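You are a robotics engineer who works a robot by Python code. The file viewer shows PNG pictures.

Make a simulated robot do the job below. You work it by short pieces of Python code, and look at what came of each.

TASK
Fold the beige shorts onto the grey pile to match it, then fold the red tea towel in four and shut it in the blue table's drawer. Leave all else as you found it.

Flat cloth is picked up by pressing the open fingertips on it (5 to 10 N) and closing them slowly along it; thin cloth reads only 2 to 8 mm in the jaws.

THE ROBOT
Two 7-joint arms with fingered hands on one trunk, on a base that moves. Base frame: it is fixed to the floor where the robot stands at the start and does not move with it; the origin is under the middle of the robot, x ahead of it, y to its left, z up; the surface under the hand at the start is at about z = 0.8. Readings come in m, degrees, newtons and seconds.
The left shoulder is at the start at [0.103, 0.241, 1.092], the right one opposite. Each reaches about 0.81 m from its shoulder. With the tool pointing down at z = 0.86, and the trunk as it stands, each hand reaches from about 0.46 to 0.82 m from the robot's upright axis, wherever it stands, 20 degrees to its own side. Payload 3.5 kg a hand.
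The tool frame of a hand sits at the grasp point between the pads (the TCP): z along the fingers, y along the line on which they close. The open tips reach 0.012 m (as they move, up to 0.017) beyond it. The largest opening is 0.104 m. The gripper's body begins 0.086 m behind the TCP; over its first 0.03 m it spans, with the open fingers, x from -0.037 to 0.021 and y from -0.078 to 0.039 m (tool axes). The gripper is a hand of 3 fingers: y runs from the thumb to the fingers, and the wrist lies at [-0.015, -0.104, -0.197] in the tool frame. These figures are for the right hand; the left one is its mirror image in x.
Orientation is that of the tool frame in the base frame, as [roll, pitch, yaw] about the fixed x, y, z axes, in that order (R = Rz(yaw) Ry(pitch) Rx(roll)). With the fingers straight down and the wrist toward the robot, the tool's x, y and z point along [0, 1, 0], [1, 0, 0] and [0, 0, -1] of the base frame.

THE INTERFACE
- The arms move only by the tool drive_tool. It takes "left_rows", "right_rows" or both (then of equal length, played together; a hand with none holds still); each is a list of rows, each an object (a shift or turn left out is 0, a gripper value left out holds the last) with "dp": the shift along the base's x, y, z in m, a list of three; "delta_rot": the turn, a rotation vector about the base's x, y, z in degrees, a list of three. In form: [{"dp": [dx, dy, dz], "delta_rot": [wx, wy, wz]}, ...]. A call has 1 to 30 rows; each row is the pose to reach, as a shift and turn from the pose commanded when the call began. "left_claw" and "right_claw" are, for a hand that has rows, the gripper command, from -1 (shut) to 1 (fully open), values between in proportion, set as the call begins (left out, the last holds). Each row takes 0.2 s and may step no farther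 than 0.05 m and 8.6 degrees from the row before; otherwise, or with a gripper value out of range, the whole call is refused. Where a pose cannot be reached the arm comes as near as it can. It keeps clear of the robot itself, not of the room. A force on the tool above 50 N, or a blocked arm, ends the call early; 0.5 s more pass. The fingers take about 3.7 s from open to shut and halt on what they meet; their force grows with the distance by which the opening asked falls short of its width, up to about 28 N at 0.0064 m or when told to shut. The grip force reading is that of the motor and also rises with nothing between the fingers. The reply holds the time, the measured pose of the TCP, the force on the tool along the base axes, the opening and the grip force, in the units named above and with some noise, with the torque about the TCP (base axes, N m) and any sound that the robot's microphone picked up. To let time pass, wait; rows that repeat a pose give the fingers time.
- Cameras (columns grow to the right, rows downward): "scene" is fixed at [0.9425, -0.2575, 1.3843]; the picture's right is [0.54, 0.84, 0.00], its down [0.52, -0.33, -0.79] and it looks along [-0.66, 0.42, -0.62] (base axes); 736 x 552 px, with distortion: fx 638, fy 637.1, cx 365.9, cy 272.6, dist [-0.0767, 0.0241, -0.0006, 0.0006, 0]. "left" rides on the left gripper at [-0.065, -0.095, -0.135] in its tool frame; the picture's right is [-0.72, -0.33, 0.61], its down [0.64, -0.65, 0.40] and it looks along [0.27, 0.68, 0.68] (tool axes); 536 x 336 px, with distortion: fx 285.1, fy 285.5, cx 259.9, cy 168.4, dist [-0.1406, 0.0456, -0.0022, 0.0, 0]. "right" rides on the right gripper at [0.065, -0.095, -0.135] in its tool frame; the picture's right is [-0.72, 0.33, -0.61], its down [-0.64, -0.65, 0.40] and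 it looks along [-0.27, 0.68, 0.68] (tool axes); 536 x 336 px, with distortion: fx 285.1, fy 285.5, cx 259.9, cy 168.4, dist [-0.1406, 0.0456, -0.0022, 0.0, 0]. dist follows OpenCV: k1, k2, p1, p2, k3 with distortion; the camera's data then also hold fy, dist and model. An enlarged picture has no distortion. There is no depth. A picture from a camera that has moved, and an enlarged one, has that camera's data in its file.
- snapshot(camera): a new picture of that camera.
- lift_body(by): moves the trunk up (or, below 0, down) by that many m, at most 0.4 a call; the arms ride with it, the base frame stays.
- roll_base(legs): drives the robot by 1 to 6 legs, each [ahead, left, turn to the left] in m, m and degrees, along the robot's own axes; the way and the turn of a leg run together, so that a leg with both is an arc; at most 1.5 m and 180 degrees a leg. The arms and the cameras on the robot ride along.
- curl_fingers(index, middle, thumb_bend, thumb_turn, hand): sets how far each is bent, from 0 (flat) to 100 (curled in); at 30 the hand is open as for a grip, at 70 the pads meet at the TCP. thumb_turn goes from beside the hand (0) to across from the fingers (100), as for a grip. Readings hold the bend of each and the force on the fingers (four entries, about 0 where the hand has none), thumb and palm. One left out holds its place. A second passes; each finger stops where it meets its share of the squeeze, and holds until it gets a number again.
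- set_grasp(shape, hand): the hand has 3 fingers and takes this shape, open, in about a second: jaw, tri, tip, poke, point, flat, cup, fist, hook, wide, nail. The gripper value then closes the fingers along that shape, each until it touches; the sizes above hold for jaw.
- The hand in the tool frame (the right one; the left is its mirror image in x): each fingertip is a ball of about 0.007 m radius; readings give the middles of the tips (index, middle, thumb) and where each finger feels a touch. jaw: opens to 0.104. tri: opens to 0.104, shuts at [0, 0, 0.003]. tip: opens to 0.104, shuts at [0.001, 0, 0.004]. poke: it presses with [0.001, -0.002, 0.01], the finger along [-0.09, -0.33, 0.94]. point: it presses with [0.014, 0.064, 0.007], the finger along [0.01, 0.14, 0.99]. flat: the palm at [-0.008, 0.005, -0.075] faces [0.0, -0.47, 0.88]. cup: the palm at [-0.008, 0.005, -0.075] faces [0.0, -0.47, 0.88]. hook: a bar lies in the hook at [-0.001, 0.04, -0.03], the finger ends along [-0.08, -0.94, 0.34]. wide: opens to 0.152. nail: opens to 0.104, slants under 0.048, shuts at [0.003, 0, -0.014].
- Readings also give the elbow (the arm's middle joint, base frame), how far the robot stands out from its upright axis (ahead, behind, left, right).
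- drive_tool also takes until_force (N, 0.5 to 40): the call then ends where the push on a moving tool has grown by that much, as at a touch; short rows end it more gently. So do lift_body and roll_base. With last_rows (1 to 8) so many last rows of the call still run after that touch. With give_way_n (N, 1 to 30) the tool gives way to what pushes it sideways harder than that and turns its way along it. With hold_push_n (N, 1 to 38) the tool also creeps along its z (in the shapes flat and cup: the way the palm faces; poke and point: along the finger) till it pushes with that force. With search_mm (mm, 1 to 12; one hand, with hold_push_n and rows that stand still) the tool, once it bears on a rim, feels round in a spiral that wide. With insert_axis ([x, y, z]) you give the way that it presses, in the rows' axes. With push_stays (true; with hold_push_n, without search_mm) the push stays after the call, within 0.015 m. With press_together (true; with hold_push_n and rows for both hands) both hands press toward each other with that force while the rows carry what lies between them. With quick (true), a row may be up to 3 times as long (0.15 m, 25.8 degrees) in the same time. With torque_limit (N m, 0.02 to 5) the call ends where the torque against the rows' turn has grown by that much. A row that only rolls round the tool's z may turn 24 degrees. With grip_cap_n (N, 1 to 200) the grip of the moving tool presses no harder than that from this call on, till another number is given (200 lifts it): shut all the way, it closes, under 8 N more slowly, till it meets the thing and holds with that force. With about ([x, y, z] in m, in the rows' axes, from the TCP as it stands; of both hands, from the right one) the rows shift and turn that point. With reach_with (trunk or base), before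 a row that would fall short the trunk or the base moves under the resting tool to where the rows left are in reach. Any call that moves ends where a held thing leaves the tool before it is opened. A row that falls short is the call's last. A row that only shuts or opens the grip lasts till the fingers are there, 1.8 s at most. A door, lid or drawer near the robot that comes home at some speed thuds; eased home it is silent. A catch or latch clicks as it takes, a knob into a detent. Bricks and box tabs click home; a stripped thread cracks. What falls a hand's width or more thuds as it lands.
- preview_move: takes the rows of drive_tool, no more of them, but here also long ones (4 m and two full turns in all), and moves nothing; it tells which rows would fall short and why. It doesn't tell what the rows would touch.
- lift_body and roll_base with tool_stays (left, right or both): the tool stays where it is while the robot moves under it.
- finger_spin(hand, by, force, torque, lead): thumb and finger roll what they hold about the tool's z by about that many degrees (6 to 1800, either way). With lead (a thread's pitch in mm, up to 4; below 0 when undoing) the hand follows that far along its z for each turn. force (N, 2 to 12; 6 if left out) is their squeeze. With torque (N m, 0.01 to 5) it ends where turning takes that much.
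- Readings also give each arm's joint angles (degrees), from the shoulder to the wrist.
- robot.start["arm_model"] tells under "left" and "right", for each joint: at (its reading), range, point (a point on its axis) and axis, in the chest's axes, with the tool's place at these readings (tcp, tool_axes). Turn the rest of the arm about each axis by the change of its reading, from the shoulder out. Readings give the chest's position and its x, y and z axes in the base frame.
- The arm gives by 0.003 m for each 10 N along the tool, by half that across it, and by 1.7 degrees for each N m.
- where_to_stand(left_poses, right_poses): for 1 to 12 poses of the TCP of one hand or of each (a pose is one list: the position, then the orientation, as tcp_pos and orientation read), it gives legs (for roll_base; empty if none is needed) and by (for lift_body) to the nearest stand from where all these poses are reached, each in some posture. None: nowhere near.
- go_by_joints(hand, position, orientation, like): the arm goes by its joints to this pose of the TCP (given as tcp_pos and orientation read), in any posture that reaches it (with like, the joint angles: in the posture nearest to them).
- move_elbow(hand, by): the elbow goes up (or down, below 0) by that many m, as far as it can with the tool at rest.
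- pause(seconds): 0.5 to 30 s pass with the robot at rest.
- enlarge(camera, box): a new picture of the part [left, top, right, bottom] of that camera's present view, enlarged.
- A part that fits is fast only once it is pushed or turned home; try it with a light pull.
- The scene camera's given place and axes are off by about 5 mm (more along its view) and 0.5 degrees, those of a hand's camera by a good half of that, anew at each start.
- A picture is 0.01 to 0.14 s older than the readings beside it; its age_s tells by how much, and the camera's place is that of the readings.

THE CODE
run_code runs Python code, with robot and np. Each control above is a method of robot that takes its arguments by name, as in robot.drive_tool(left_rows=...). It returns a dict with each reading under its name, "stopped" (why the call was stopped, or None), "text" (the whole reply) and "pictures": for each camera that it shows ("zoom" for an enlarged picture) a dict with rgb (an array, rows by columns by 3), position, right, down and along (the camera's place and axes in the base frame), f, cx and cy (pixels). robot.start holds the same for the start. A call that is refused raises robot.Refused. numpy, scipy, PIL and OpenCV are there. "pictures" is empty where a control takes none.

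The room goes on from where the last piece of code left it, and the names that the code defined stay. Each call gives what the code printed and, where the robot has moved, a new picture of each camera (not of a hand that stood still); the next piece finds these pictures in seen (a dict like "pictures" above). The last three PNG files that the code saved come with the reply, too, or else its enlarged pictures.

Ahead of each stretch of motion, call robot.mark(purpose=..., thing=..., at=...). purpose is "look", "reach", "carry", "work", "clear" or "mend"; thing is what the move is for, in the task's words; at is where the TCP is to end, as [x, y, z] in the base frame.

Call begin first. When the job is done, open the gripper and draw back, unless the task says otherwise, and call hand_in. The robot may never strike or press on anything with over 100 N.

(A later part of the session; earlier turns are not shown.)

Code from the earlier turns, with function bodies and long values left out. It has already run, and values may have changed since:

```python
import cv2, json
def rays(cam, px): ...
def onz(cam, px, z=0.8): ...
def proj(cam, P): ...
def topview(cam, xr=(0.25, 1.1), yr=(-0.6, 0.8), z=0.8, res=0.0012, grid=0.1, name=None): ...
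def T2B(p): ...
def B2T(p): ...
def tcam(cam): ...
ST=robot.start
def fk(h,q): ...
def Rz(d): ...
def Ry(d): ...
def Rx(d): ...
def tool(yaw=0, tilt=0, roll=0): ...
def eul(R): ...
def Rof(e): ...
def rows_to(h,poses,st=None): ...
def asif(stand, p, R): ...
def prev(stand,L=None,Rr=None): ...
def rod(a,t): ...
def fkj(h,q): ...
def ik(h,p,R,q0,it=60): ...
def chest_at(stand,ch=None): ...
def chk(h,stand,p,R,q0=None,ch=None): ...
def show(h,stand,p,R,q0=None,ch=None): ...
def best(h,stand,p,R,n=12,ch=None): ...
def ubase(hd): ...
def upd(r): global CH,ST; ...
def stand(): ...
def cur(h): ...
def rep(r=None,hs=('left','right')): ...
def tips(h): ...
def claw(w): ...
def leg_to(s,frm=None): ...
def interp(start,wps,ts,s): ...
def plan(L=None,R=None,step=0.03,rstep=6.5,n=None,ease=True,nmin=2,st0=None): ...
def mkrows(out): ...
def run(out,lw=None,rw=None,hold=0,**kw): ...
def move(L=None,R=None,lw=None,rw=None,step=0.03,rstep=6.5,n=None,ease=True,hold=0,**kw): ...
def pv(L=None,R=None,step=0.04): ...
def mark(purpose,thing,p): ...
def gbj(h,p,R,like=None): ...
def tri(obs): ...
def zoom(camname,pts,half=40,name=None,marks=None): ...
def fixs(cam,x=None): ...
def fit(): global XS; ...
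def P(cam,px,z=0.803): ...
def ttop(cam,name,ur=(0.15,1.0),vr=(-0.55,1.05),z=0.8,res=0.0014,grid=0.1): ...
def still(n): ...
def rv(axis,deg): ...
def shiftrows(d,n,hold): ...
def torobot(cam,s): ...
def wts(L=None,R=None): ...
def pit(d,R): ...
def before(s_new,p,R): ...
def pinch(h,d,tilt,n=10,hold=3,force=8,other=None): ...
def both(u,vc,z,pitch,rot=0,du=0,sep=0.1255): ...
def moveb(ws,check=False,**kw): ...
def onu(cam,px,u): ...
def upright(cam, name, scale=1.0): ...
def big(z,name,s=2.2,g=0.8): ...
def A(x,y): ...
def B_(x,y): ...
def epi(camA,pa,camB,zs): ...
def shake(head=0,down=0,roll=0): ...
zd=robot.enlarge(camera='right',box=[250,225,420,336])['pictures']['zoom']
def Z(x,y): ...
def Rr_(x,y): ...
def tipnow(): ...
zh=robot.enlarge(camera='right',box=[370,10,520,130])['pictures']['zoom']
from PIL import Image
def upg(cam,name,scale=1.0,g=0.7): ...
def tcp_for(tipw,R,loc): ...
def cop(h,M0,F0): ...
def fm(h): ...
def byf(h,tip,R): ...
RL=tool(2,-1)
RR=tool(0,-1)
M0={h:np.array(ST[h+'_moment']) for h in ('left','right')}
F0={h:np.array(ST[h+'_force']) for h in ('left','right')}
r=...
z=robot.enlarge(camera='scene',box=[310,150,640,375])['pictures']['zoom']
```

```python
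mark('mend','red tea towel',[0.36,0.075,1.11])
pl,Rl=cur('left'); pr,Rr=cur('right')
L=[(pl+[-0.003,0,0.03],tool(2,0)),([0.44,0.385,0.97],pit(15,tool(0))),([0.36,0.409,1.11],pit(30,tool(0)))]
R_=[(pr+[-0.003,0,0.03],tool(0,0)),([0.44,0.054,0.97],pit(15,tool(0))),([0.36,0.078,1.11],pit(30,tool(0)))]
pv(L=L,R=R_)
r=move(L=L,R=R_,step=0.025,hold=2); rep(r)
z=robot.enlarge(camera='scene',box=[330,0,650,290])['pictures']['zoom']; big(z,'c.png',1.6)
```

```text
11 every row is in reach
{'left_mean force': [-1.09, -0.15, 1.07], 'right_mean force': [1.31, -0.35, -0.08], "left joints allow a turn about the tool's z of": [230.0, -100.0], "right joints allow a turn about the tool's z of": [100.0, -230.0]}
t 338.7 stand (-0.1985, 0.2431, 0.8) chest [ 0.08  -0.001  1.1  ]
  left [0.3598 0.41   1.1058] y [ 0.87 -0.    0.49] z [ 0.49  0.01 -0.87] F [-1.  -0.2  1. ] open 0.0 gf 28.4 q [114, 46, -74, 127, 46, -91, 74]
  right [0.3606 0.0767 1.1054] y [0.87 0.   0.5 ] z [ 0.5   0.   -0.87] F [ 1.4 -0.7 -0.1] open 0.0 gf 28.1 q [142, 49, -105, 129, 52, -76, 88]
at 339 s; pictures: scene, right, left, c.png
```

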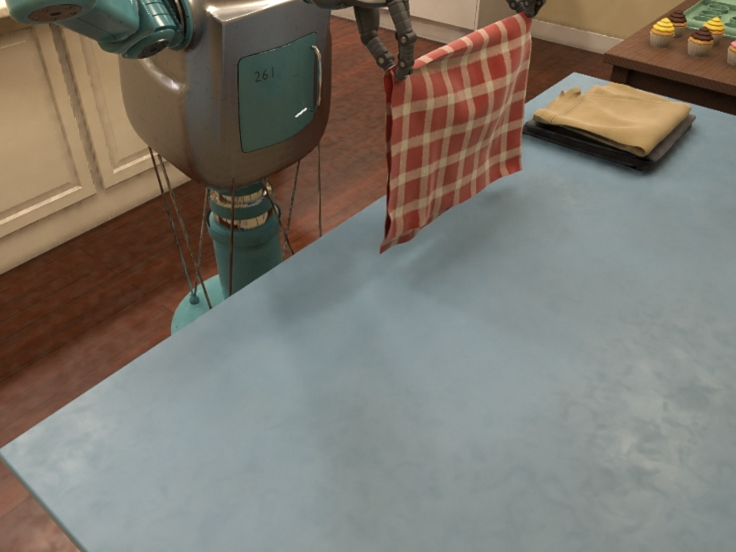

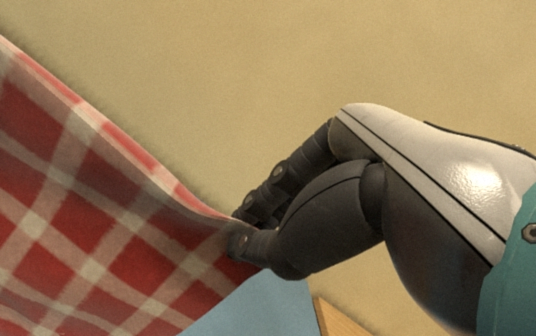

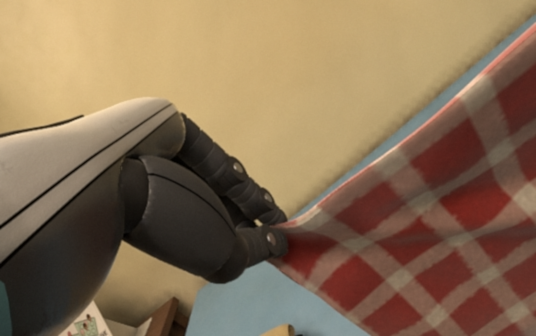

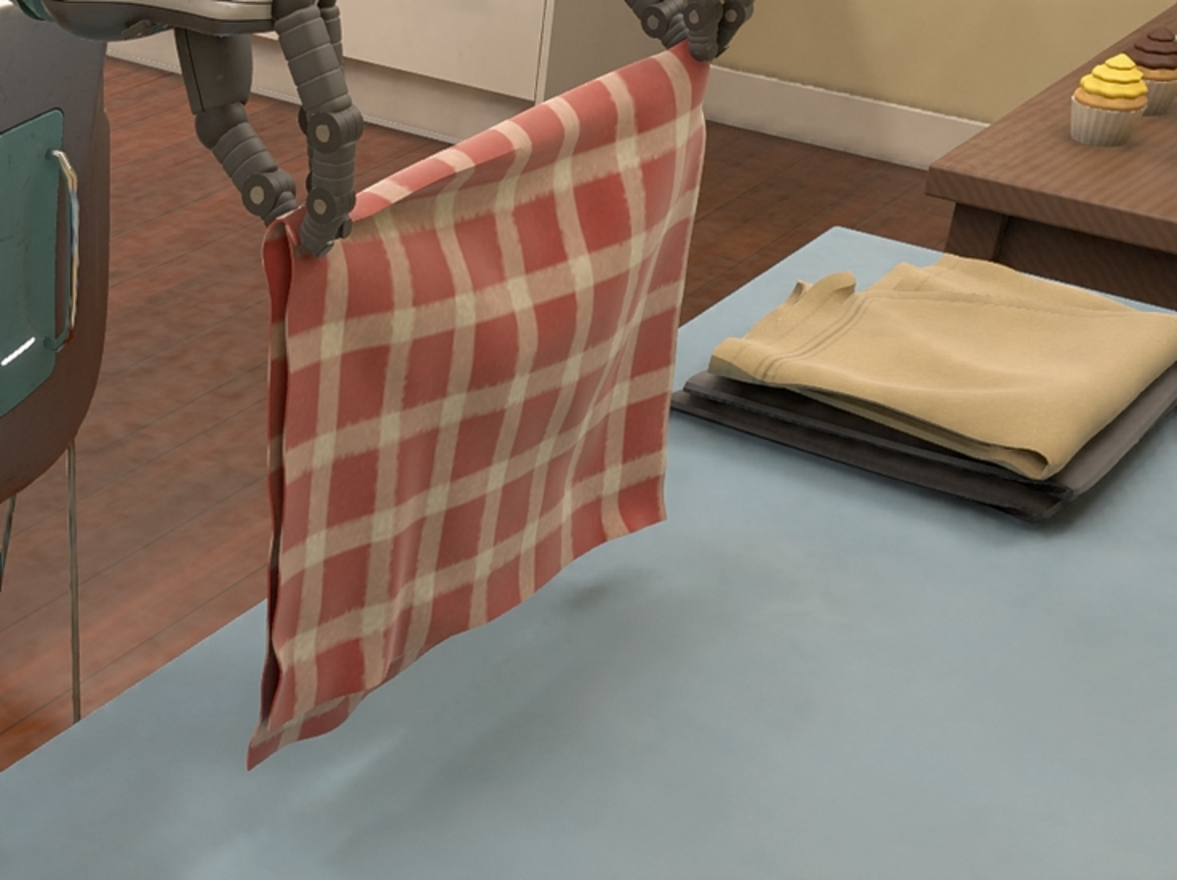

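```python
def onv(cam,px,v):
    c=tcam(fixs(cam)); d=rays(c,px); p=c['position']; return p+d*((v-p[1])/d[:,1])[:,None]
print(onv(z,np.array([[270,727],[248,768],[285,215],[270,240]])/1.6,0.057))
print(onv(z,np.array([[665,518]])/1.6,0.43))
z2=robot.enlarge(camera='scene',box=[360,160,540,270])['pictures']['zoom']; big(z2,'c.png',1.6)
big(zh,'a.png',1.6); big(zd,'b.png',1.6)
```

```text
[[0.3572 0.057  0.8602]
 [0.3441 0.057  0.8293]
 [0.3575 0.057  1.1121]
 [0.3502 0.057  1.1   ]]
[[0.3719 0.43   0.8222]]
at 342 s; pictures: c.png, a.png, b.png
```

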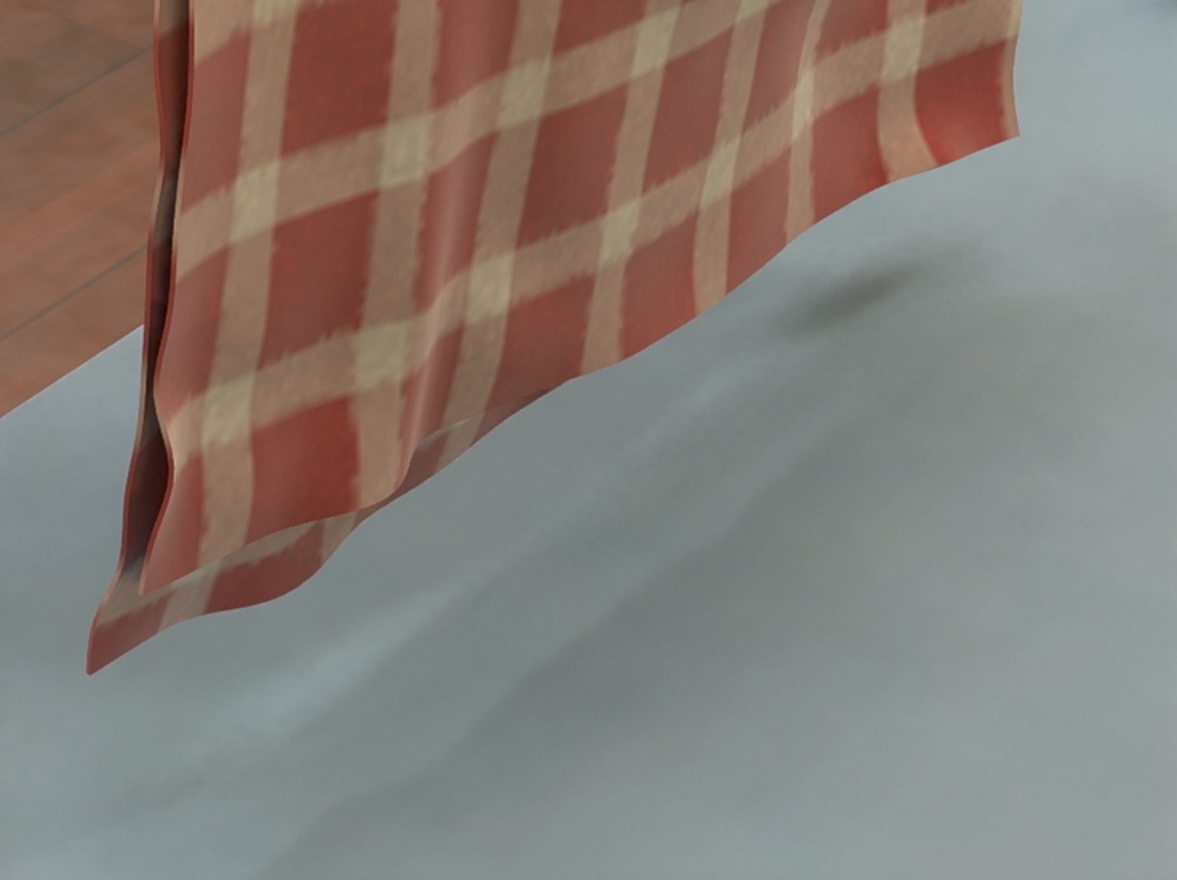

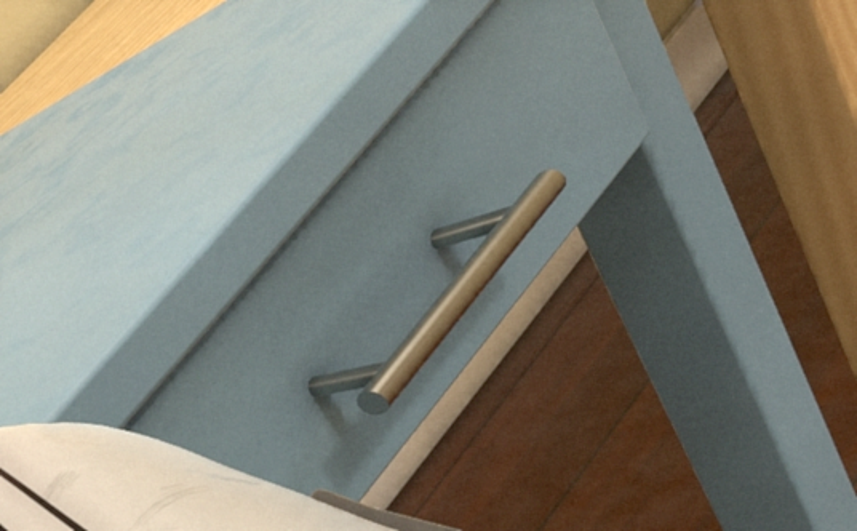

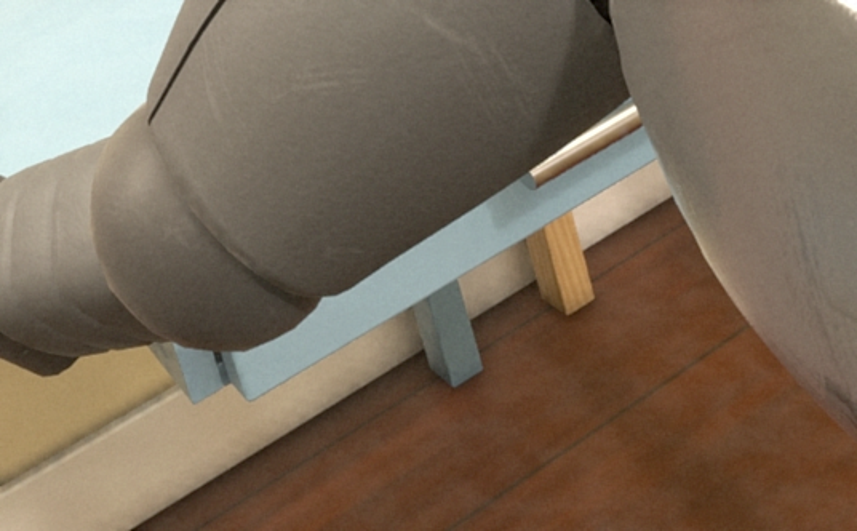

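```python
vl,vr=0.41,0.077
W=[(0.50,1.115,36),(0.615,1.105,44),(0.56,1.06,40),(0.40,0.92,32),(0.30,0.838,27),(0.283,0.824,25)]
L=[([u,vl,z_],pit(a,tool(0))) for u,z_,a in W]; R_=[([u,vr,z_],pit(a,tool(0))) for u,z_,a in W]
pv(L=L,R=R_)
```

```text
21 every row is in reach
at 342 s; pictures: scene
```

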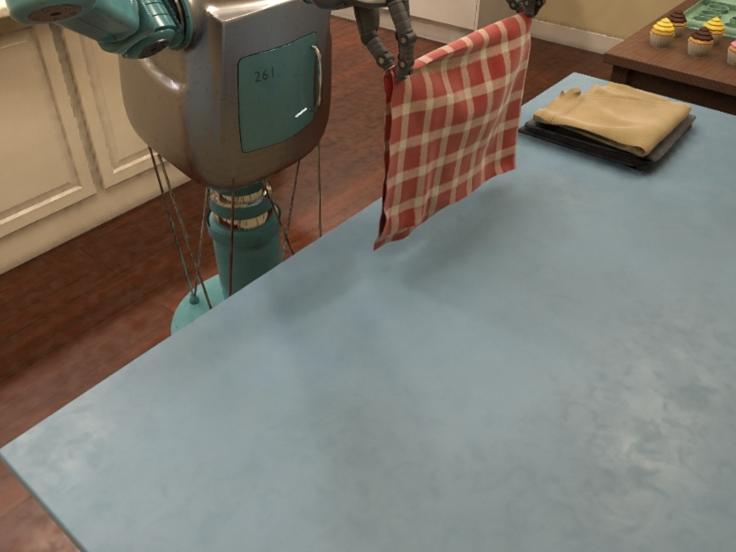

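```python
mark('work','red tea towel',[0.283,0.077,0.824])
W1=[(0.50,1.125,36),(0.612,1.118,44)]
W2=[(0.585,1.08,42),(0.545,1.05,39),(0.40,0.925,32),(0.305,0.842,27),(0.283,0.824,25)]
mk=lambda W:dict(L=[([u,vl,z_],pit(a,tool(0))) for u,z_,a in W],R=[([u,vr,z_],pit(a,tool(0))) for u,z_,a in W])
r=move(**mk(W1),step=0.026)
r=move(**mk(W2),step=0.018); rep(r)
z=robot.enlarge(camera='scene',box=[310,130,650,365])['pictures']['zoom']; big(z,'c.png',1.6)
ttop(z,'a.png',ur=(0.20,0.64),vr=(0.0,0.5),z=0.803,res=0.0005,grid=0.05)
```

```text
{"left joints allow a turn about the tool's z of": [90.0, -30.0], "right joints allow a turn about the tool's z of": [60.0, -70.0]}
t 350.4 stand (-0.1985, 0.2431, 0.8) chest [ 0.08  -0.001  1.1  ]
  left [0.2833 0.4098 0.8239] y [0.9  0.   0.43] z [ 0.43  0.   -0.9 ] F [-0.8  0.5  1.2] open 0.0 gf 28.7 q [75, 50, -96, 139, -5, -89, 93]
  right [0.2833 0.0766 0.824 ] y [ 0.91 -0.    0.42] z [ 0.42  0.   -0.91] F [ 1.8 -0.2  1.5] open 0.0 gf 28.3 q [100, 46, -124, 141, -1, -90, 113]
at 350 s; pictures: scene, right, left, c.png, a.png
```

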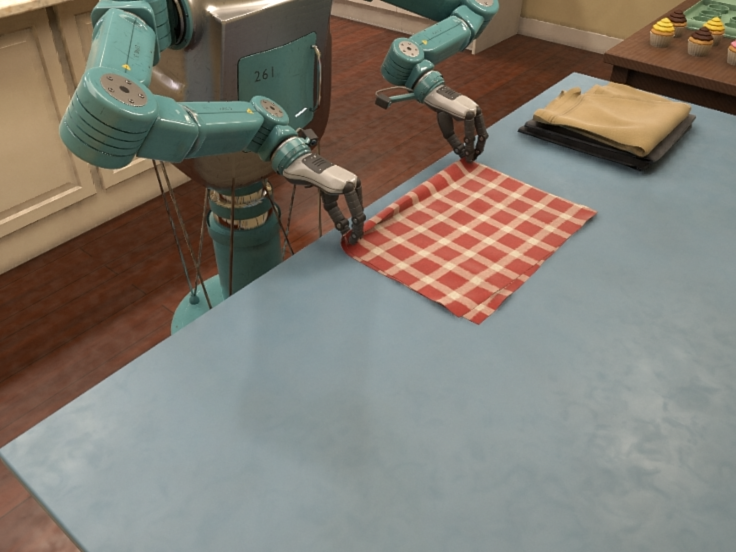

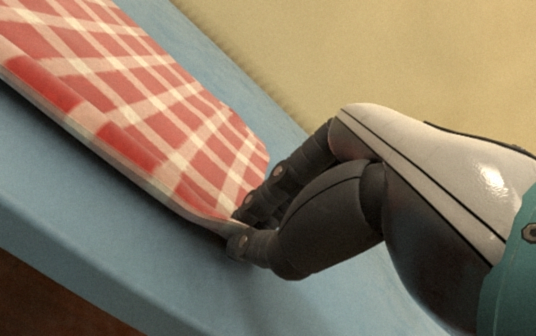

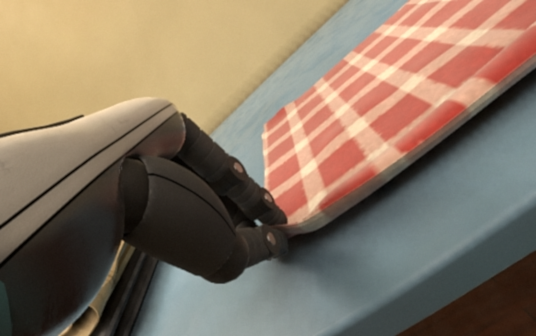

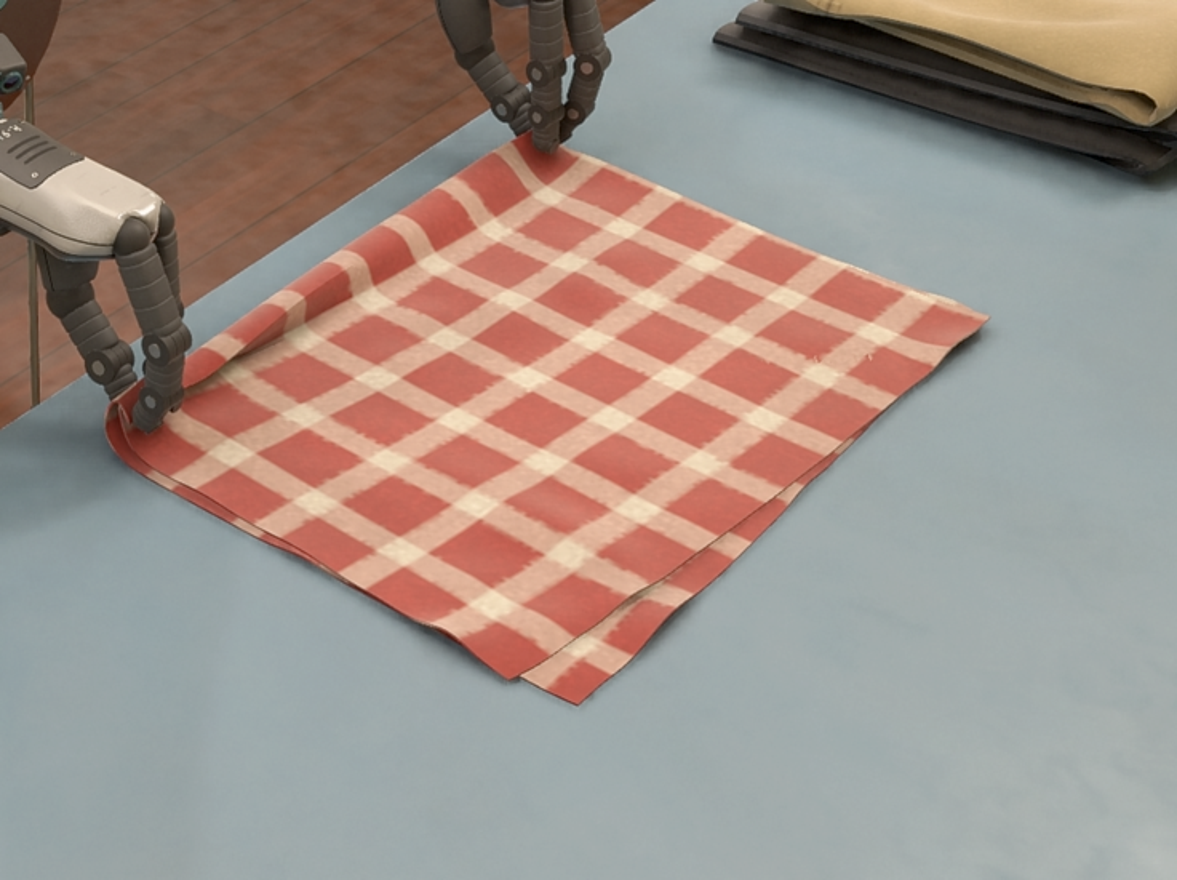

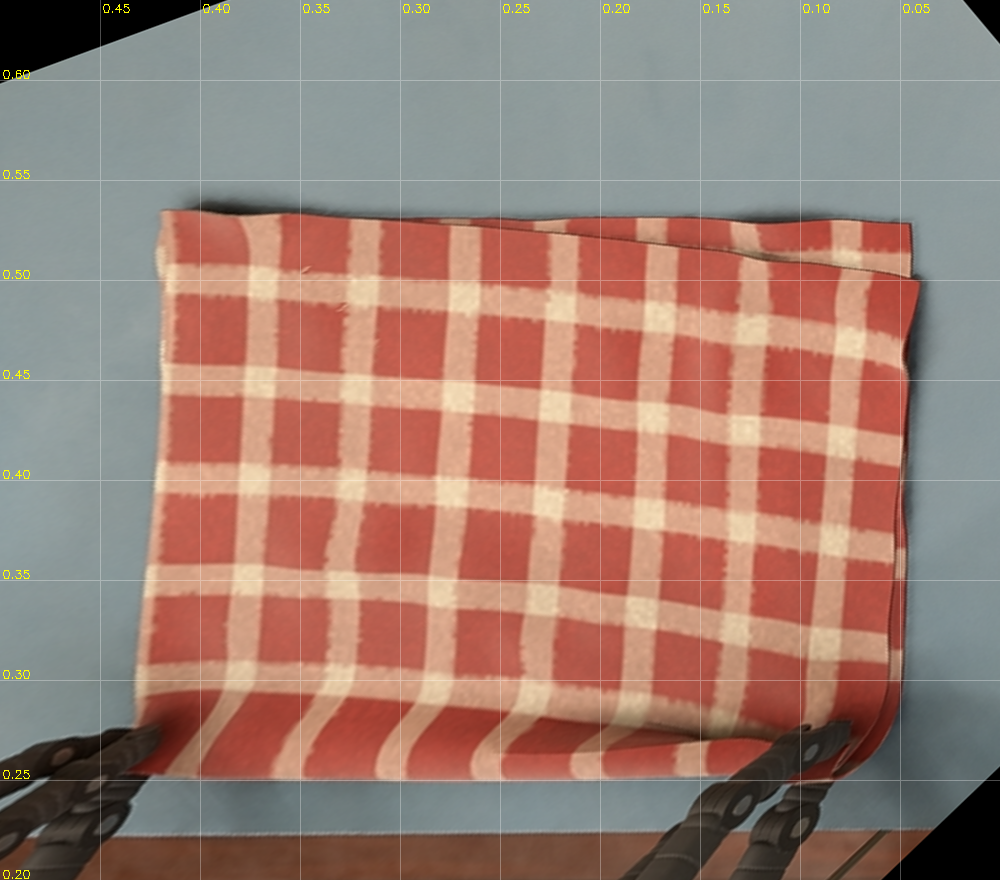

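```python
mark('clear','red tea towel',[0.29,0.077,0.90])
W=[(0.283,0.8255,24),(0.282,0.828,21),(0.283,0.85,16),(0.285,0.90,14)]
out={h:[(np.array([u,v,z_]),pit(a,tool(0))) for u,z_,a in [(0.283,0.8245,25),(0.283,0.825,24),(0.283,0.826,23),(0.282,0.827,22),(0.282,0.829,21),(0.282,0.836,19),(0.283,0.85,17),(0.284,0.868,15),(0.285,0.887,14),(0.285,0.90,14)]] for h,v in (('left',vl),('right',vr))}
r=run(out,lw=0.06,rw=0.06); rep(r)
z=robot.enlarge(camera='scene',box=[310,130,650,365])['pictures']['zoom']; big(z,'c.png',1.6)
ttop(z,'a.png',ur=(0.20,0.64),vr=(0.0,0.5),z=0.803,res=0.0005,grid=0.05)
print(tri([(zh,np.array([[374,402]])/1.6),(zd,np.array([[527,181]])/1.6)]))
print(B2T(zh['position']),B2T(zd['position']))
for u_ in (0.19,0.2,0.21): print(u_,onu(zh,np.array([[374,402],[553,181]])/1.6,u_).round(3).tolist())
for u_ in (0.23,0.24,0.25): print(u_,onu(zh,np.array([[316,386],[438,239],[650,132],[360,505],[130,428],[497,2]])/1.6,u_).round(3).tolist())
```

```text
{"left joints allow a turn about the tool's z of": [260.0, -70.0], "right joints allow a turn about the tool's z of": [70.0, -60.0]}
t 352.8 stand (-0.1985, 0.2431, 0.8) chest [ 0.079 -0.001  1.101]
  left [0.2843 0.4099 0.9002] y [0.97 0.   0.25] z [ 0.25 -0.   -0.97] F [-0.6  0.2  1.1] open 0.0603 gf 0.1 q [88, 50, -82, 141, 30, -93, 86]
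  right [0.2847 0.0766 0.8995] y [0.97 0.01 0.24] z [ 0.24  0.01 -0.97] F [ 0.9  0.  -0.3] open 0.0599 gf 0.1 q [117, 51, -112, 143, 34, -82, 102]
(array([ 0.1966, -0.1146,  0.7138]), [0.001, 0.001])
[-0.1137  0.2385  0.9518] [-0.2052  0.1463  1.0204]
0.19 [[0.19, -0.106, 0.72], [0.19, -0.24, 0.721]]
0.2 [[0.2, -0.118, 0.712], [0.2, -0.256, 0.713]]
0.21 [[0.21, -0.129, 0.705], [0.21, -0.271, 0.706]]
0.23 [[0.23, -0.13, 0.717], [0.23, -0.226, 0.718], [0.23, -0.373, 0.666], [0.23, -0.118, 0.662], [0.23, -0.044, 0.769], [0.23, -0.319, 0.772]]
0.24 [[0.24, -0.141, 0.71], [0.24, -0.24, 0.711], [0.24, -0.391, 0.658], [0.24, -0.128, 0.653], [0.24, -0.052, 0.764], [0.24, -0.336, 0.767]]
0.25 [[0.25, -0.151, 0.703], [0.25, -0.253, 0.704], [0.25, -0.409, 0.649], [0.25, -0.138, 0.645], [0.25, -0.06, 0.758], [0.25, -0.352, 0.762]]
at 353 s; pictures: scene, right, left, c.png, a.png
```

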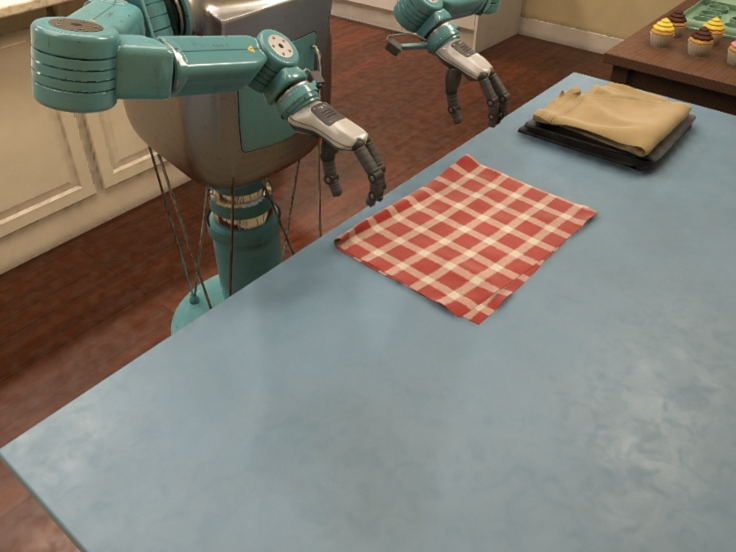

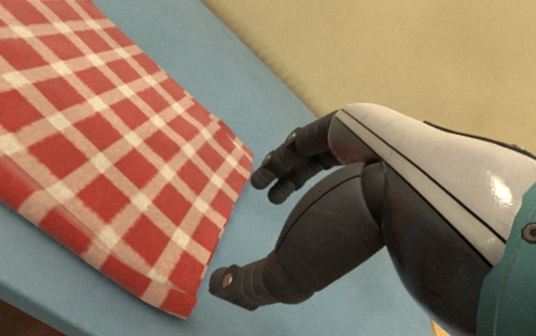

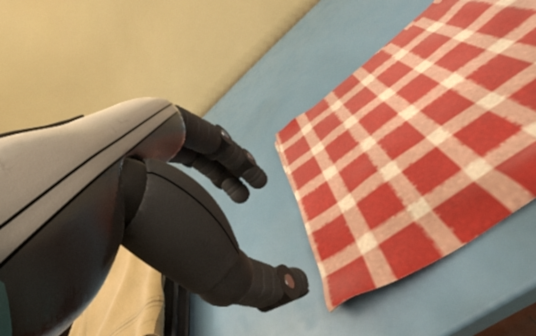

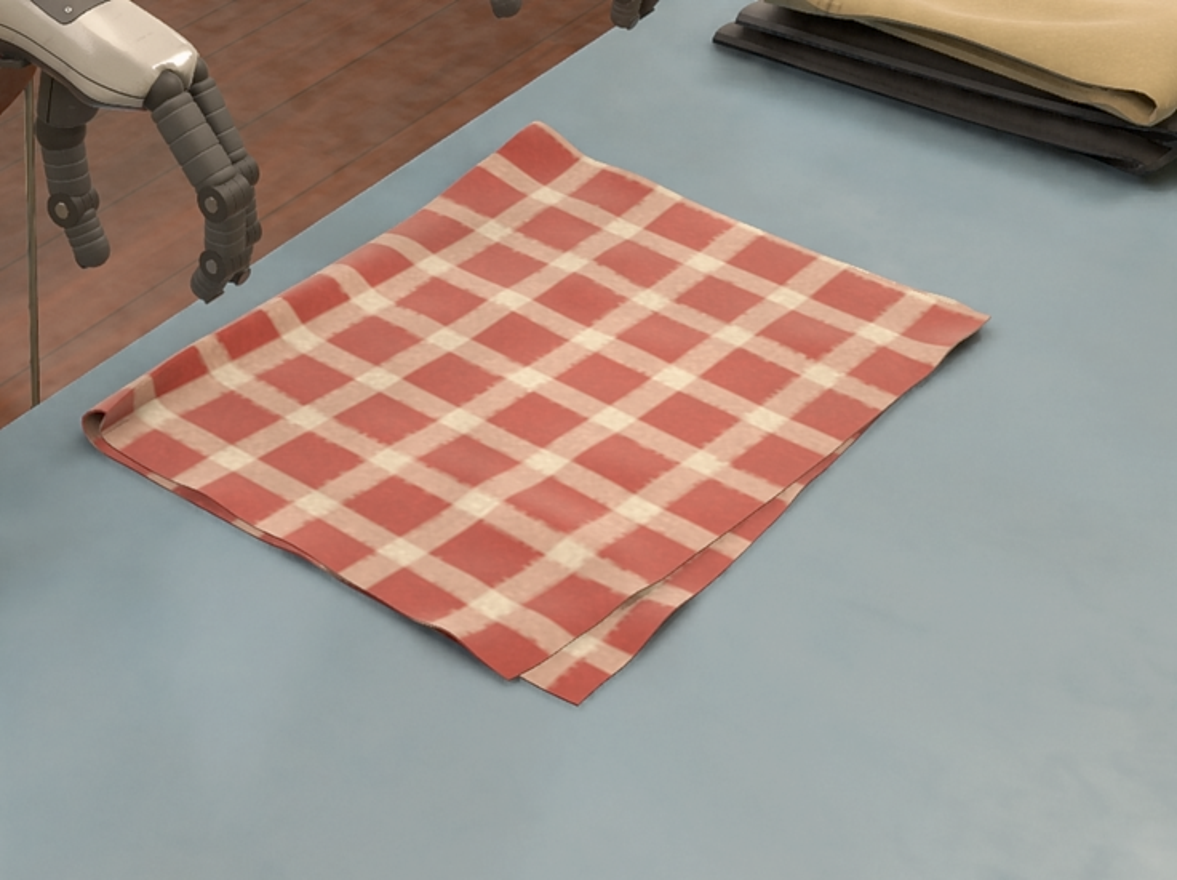

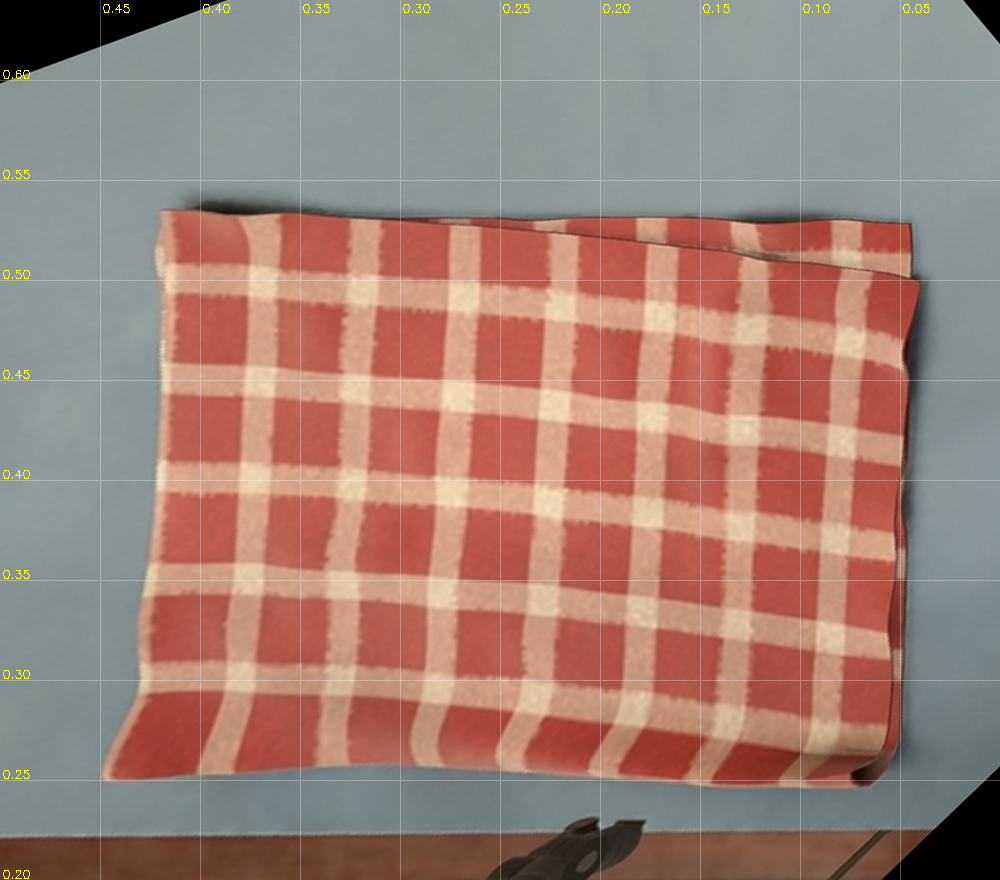

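```python
qR=np.array(ST['right_joint angles'])
for s_ in [(-0.42,0.2,0),(-0.45,0.15,0),(-0.40,0.24,-15),(-0.5,0.1,0)]:
    q=qR
    for a in (70,):
        for u_ in (0.12,0.205,0.05,-0.13):
            q=show('right',s_,[u_,-0.183,0.714],pit(a,tool(0)),q)
    print()
```

```text
r (-0.42, 0.2, 0) [ 0.12 -0.18  0.71] err 0.000 mg 13 [ 35.  54. -80.  76. -91. -76. 159.] elb [-0.24 -0.27  0.91] wr [-0.1  -0.2   0.68]
r (-0.42, 0.2, 0) [ 0.2  -0.18  0.71] err 0.000 mg 6 [ 44.  44. -77.  57. -94. -66. 166.] elb [-0.2  -0.23  0.9 ] wr [-0.02 -0.2   0.68]
r (-0.42, 0.2, 0) [ 0.05 -0.18  0.71] err 0.000 mg 16 [ 18.  59. -68.  85. -97. -79. 156.] elb [-0.29 -0.29  0.92] wr [-0.17 -0.2   0.68]
r (-0.42, 0.2, 0) [-0.13 -0.18  0.71] err 0.000 mg 17 [ -13.   62.  -59.   93. -109.  -98.  154.] elb [-0.38 -0.3   0.94] wr [-0.35 -0.2   0.68]

r (-0.45, 0.15, 0) [ 0.12 -0.18  0.71] err 0.000 mg 20 [ 38.  48. -80.  75. -89. -73. 152.] elb [-0.25 -0.3   0.9 ] wr [-0.1  -0.2   0.68]
r (-0.45, 0.15, 0) [ 0.2  -0.18  0.71] err 0.000 mg 10 [ 46.  37. -77.  54. -93. -64. 162.] elb [-0.2  -0.25  0.88] wr [-0.02 -0.2   0.68]
r (-0.45, 0.15, 0) [ 0.05 -0.18  0.71] err 0.000 mg 24 [ 22.  53. -68.  86. -96. -75. 148.] elb [-0.31 -0.32  0.9 ] wr [-0.17 -0.2   0.68]
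r (-0.45, 0.15, 0) [-0.13 -0.18  0.71] err 0.000 mg 23 [  -8.   58.  -62.   97. -109.  -92.  145.] elb [-0.4  -0.33  0.92] wr [-0.35 -0.2   0.68]

r (-0.4, 0.24, -15) [ 0.12 -0.18  0.71] err 0.000 mg 5 [ 50.  42. -91.  64. -97. -68. 167.] elb [-0.27 -0.23  0.9 ] wr [-0.1  -0.2   0.68]
r (-0.4, 0.24, -15) [ 0.2  -0.18  0.71] err 0.029 mg 0 [ 58.  25. -97.  35. -95. -65. 172.] elb [-0.2  -0.17  0.89] wr [-0.02 -0.2   0.68]
r (-0.4, 0.24, -15) [ 0.05 -0.18  0.71] err 0.000 mg 10 [  41.   51.  -87.   77. -100.  -72.  162.] elb [-0.33 -0.25  0.91] wr [-0.17 -0.2   0.68]
r (-0.4, 0.24, -15) [-0.13 -0.18  0.71] err 0.000 mg 13 [  15.   65.  -81.   90. -110.  -89.  159.] elb [-0.43 -0.27  0.94] wr [-0.35 -0.2   0.68]

r (-0.5, 0.1, 0) [ 0.12 -0.18  0.71] err 0.000 mg 23 [ 44.  38. -80.  68. -87. -69. 149.] elb [-0.27 -0.31  0.88] wr [-0.1  -0.2   0.68]
r (-0.5, 0.1, 0) [ 0.2  -0.18  0.71] err 0.000 mg 7 [ 53.  24. -80.  38. -92. -62. 165.] elb [-0.21 -0.24  0.88] wr [-0.02 -0.2   0.68]
r (-0.5, 0.1, 0) [ 0.05 -0.18  0.71] err 0.000 mg 29 [ 29.  44. -69.  82. -94. -70. 143.] elb [-0.33 -0.33  0.87] wr [-0.17 -0.2   0.68]
r (-0.5, 0.1, 0) [-0.13 -0.18  0.71] err 0.000 mg 30 [   1.   52.  -64.   99. -107.  -85.  138.] elb [-0.43 -0.36  0.89] wr [-0.35 -0.2   0.68]
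at 353 s; pictures: none, as the robot has not moved
```

```python
for s_ in [(-0.42,0.15,0),(-0.45,0.10,0)]:
    q=qR
    for a in (52,):
        for u_ in (0.12,0.2,0.05,-0.13):
            q=show('right',s_,[u_,-0.183,0.714],pit(a,tool(0)),q)
    print()
sN=(-0.43,0.14,0)
p,R=before(sN,[0.2,-0.183,0.714],pit(52,tool(0)))
print(p)
pv(R=[before(sN,[0.10,-0.10,0.85],pit(30,tool(0))),before(sN,[0.14,-0.183,0.76],pit(52,tool(0))),(p,R),before(sN,[-0.13,-0.183,0.714],pit(52,tool(0)))])
```

```text
r (-0.42, 0.15, 0) [ 0.12 -0.18  0.71] err 0.000 mg 36 [ 38.  61. -79.  99. -71. -60. 136.] elb [-0.25 -0.34  0.94] wr [-0.1  -0.2   0.75]
r (-0.42, 0.15, 0) [ 0.2  -0.18  0.71] err 0.000 mg 37 [ 34.  50. -58.  84. -75. -41. 135.] elb [-0.23 -0.31  0.9 ] wr [-0.02 -0.2   0.75]
r (-0.42, 0.15, 0) [ 0.05 -0.18  0.71] err 0.000 mg 37 [  7.  62. -52. 107. -81. -57. 133.] elb [-0.32 -0.35  0.94] wr [-0.17 -0.2   0.75]
r (-0.42, 0.15, 0) [-0.13 -0.18  0.71] err 0.000 mg 29 [-16.  69. -60. 115. -98. -84. 137.] elb [-0.37 -0.36  0.98] wr [-0.35 -0.2   0.75]

r (-0.45, 0.1, 0) [ 0.12 -0.18  0.71] err 0.000 mg 44 [ 41.  53. -78.  97. -66. -59. 128.] elb [-0.25 -0.37  0.92] wr [-0.1  -0.2   0.75]
r (-0.45, 0.1, 0) [ 0.2  -0.18  0.71] err 0.000 mg 46 [ 38.  41. -58.  80. -72. -40. 126.] elb [-0.24 -0.32  0.88] wr [-0.02 -0.2   0.75]
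r (-0.45, 0.1, 0) [ 0.05 -0.18  0.71] err 0.000 mg 37 [ 11.  53. -50. 107. -78. -53. 122.] elb [-0.34 -0.37  0.9 ] wr [-0.17 -0.2   0.75]
r (-0.45, 0.1, 0) [-0.13 -0.18  0.71] err 0.000 mg 26 [-13.  62. -57. 118. -96. -76. 128.] elb [-0.41 -0.4   0.94] wr [-0.35 -0.2   0.75]

[ 0.4359 -0.0711  0.714 ]
29 every row is in reach
at 353 s; pictures: scene
```

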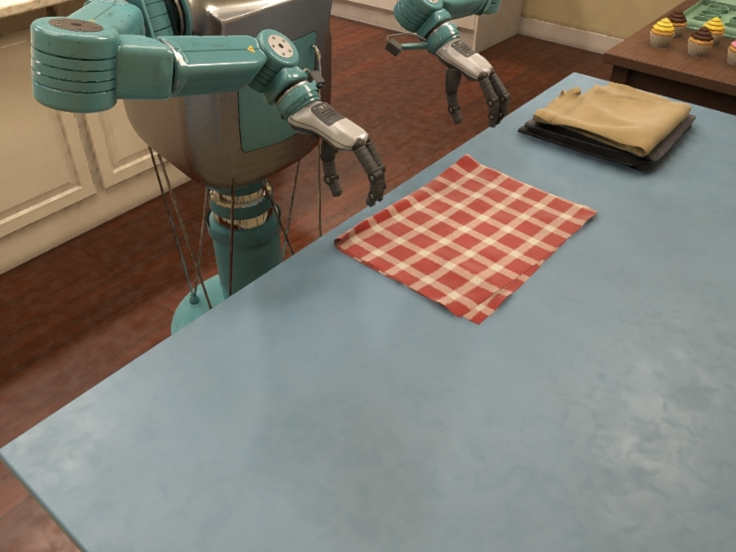

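```python
mark('reach',"blue table's drawer",[0.198,-0.183,0.714])
r=upd(robot.roll_base(legs=[leg_to((-0.43,0.16,0))]))
Rh=pit(52,tool(0))
r=move(R=[([0.09,-0.11,0.84],pit(34,tool(0))),([0.135,-0.183,0.757],Rh)],rw=0.036,step=0.028); rep(r)
cr=robot.snapshot(camera='right')['pictures']['right']; H1=cr
im=cr['rgb'].copy()
for m in proj(cr,T2B(np.array([[0.197,-0.115,0.714],[0.197,-0.251,0.715],[0.235,-0.135,0.714],[0.235,-0.233,0.714]]))): cv2.drawMarker(im,(int(round(m[0])),int(round(m[1]))),(0,255,0),cv2.MARKER_CROSS,6,1)
Image.fromarray(im).resize((1340,840),Image.BICUBIC).save('a.png')
```

```text
{"right joints allow a turn about the tool's z of": [310.0, -100.0]}
t 357.4 stand (-0.4377, 0.1583, -0.3) chest [0.088 0.001 1.101]
  left [0.0568 0.3189 0.9005] y [ 0.97 -0.01  0.24] z [ 0.24 -0.   -0.97] F [-0.3  0.1  0.8] open 0.0603 gf 0.0 q [88, 50, -82, 141, 30, -92, 86]
  right [ 0.1346 -0.1833  0.7566] y [0.62 0.01 0.79] z [ 0.79 -0.   -0.62] F [ 2.4 -1.7  1.3] open 0.0359 gf 0.0 q [77, 63, -122, 103, -57, -69, 141]
at 357 s; pictures: scene, right, left, a.png
```

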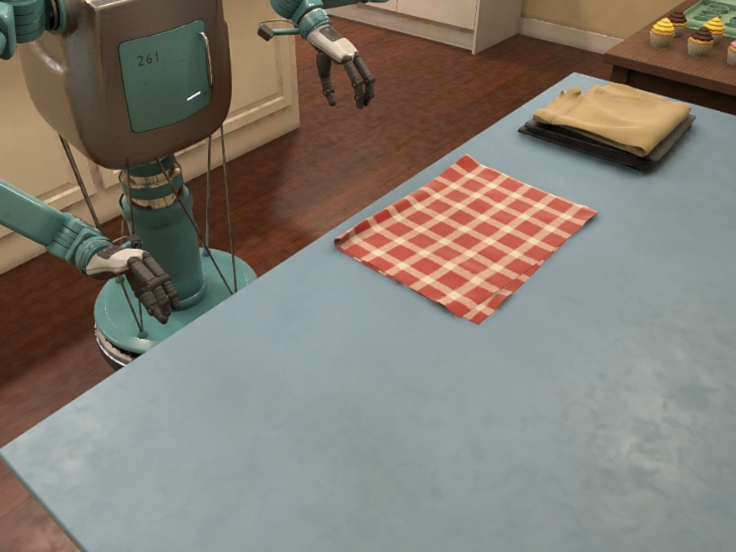

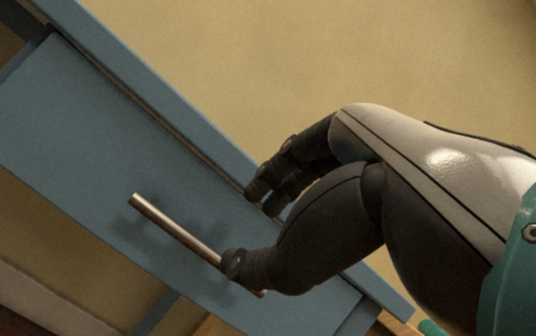

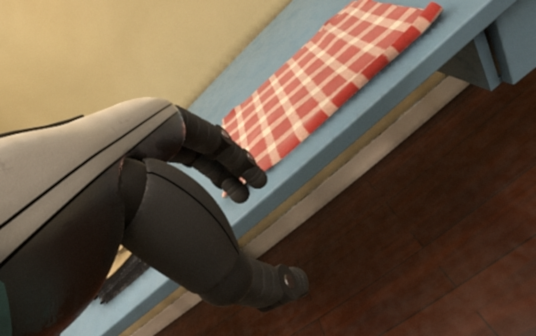

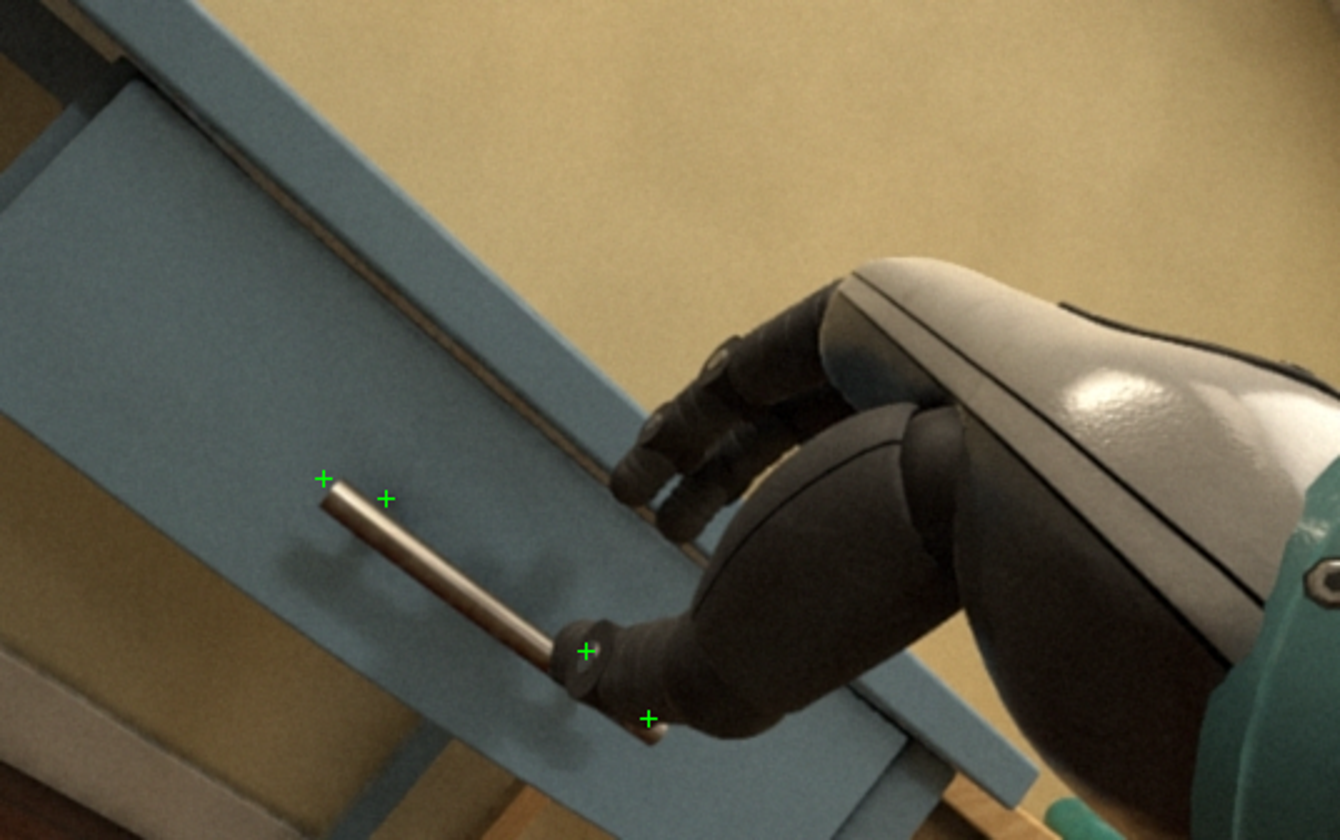

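```python
o=-0.3
eL=tri([(zh,np.array([[374,402]])/1.6),(H1,np.array([[329,492]])/2.5+o)]); print(eL)
eR=tri([(zh,np.array([[554,179]])/1.6),(H1,np.array([[661,736]])/2.5+o)]); print(eR)
print(tri([(zh,np.array([[374,402]])/1.6),(H1,np.array([[329,492]])/2.5+o),(zd,np.array([[527,181]])/1.6)]))
for u_ in (0.235,0.245): print(u_,onu(H1,np.array([[135,80],[908,740],[0,412],[590,838]])/2.5+o,u_).round(3).tolist())
print(onu(H1,np.array([[195,0],[1037,773],[1017,806],[85,0]])/2.5+o,0.225).round(3).tolist())
print(ST['right_fingertips'])
```

```text
(array([ 0.2012, -0.1191,  0.7114]), [0.0002, 0.0002])
(array([ 0.2051, -0.2649,  0.7102]), [0.0005, 0.0005])
(array([ 0.2006, -0.1184,  0.7109]), [0.001, 0.0007, 0.0016])
0.235 [[0.235, 0.019, 0.768], [0.235, -0.392, 0.768], [0.235, -0.02, 0.656], [0.235, -0.289, 0.651]]
0.245 [[0.245, 0.024, 0.768], [0.245, -0.403, 0.768], [0.245, -0.016, 0.651], [0.245, -0.296, 0.647]]
[[0.225, 0.018, 0.8], [0.225, -0.468, 0.796], [0.225, -0.47, 0.777], [0.225, 0.04, 0.776]]
[[0.0054, 0.0253, 0.0038], [-0.0115, 0.0248, 0.0042], [-0.0014, -0.0245, 0.0021]]
at 357 s; pictures: none, as the robot has not moved
```

```python
r=move(R=[([0.168,-0.188,0.738],Rh),([0.2045,-0.188,0.7095],Rh)],step=0.014); rep(r,['right'])
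Fh=np.array(ST['right_force'])
z=zoom('right',[[0.2,-0.185,0.712]],half=90,name='a.png')
r=upd(robot.drive_tool(right_rows=still(4),right_claw=-1)); rep(r,['right']); print(tips('right'))
z=zoom('right',[[0.2,-0.185,0.712]],half=90,name='b.png')
```

```text
{"right joints allow a turn about the tool's z of": [300.0, -120.0]}
t 359.6 stand (-0.4377, 0.1583, -0.3) chest [0.087 0.001 1.101]
  right [ 0.2043 -0.188   0.7098] y [0.61 0.   0.79] z [ 0.79  0.   -0.61] F [ 2.1 -1.4  1.1] open 0.0359 gf 0.0 q [72, 49, -118, 78, -57, -63, 152]
{'left_mean force': [-0.55, 0.02, 0.87], 'right_mean force': [4.25, 0.04, 1.14], 'right_touch': [[0.0073, 0.0027, -0.0055], [-0.0072, 0.0002, -0.0031], [0.001, -0.0066, -0.0064]], "right joints allow a turn about the tool's z of": [300.0, -120.0]}
t 362.2 stand (-0.4377, 0.1583, -0.3) chest [0.088 0.001 1.101]
  right [ 0.2064 -0.1885  0.707 ] y [ 0.62 -0.    0.79] z [ 0.79  0.   -0.62] F [ 8.2 -1.2  1.1] open 0.0 gf 28.1 q [72, 49, -118, 78, -57, -63, 153]
[[ 0.2116 -0.1824  0.7066]
 [ 0.2077 -0.1982  0.7061]
 [ 0.2027 -0.1868  0.7011]]
at 362 s; pictures: scene, right, a.png, b.png
```

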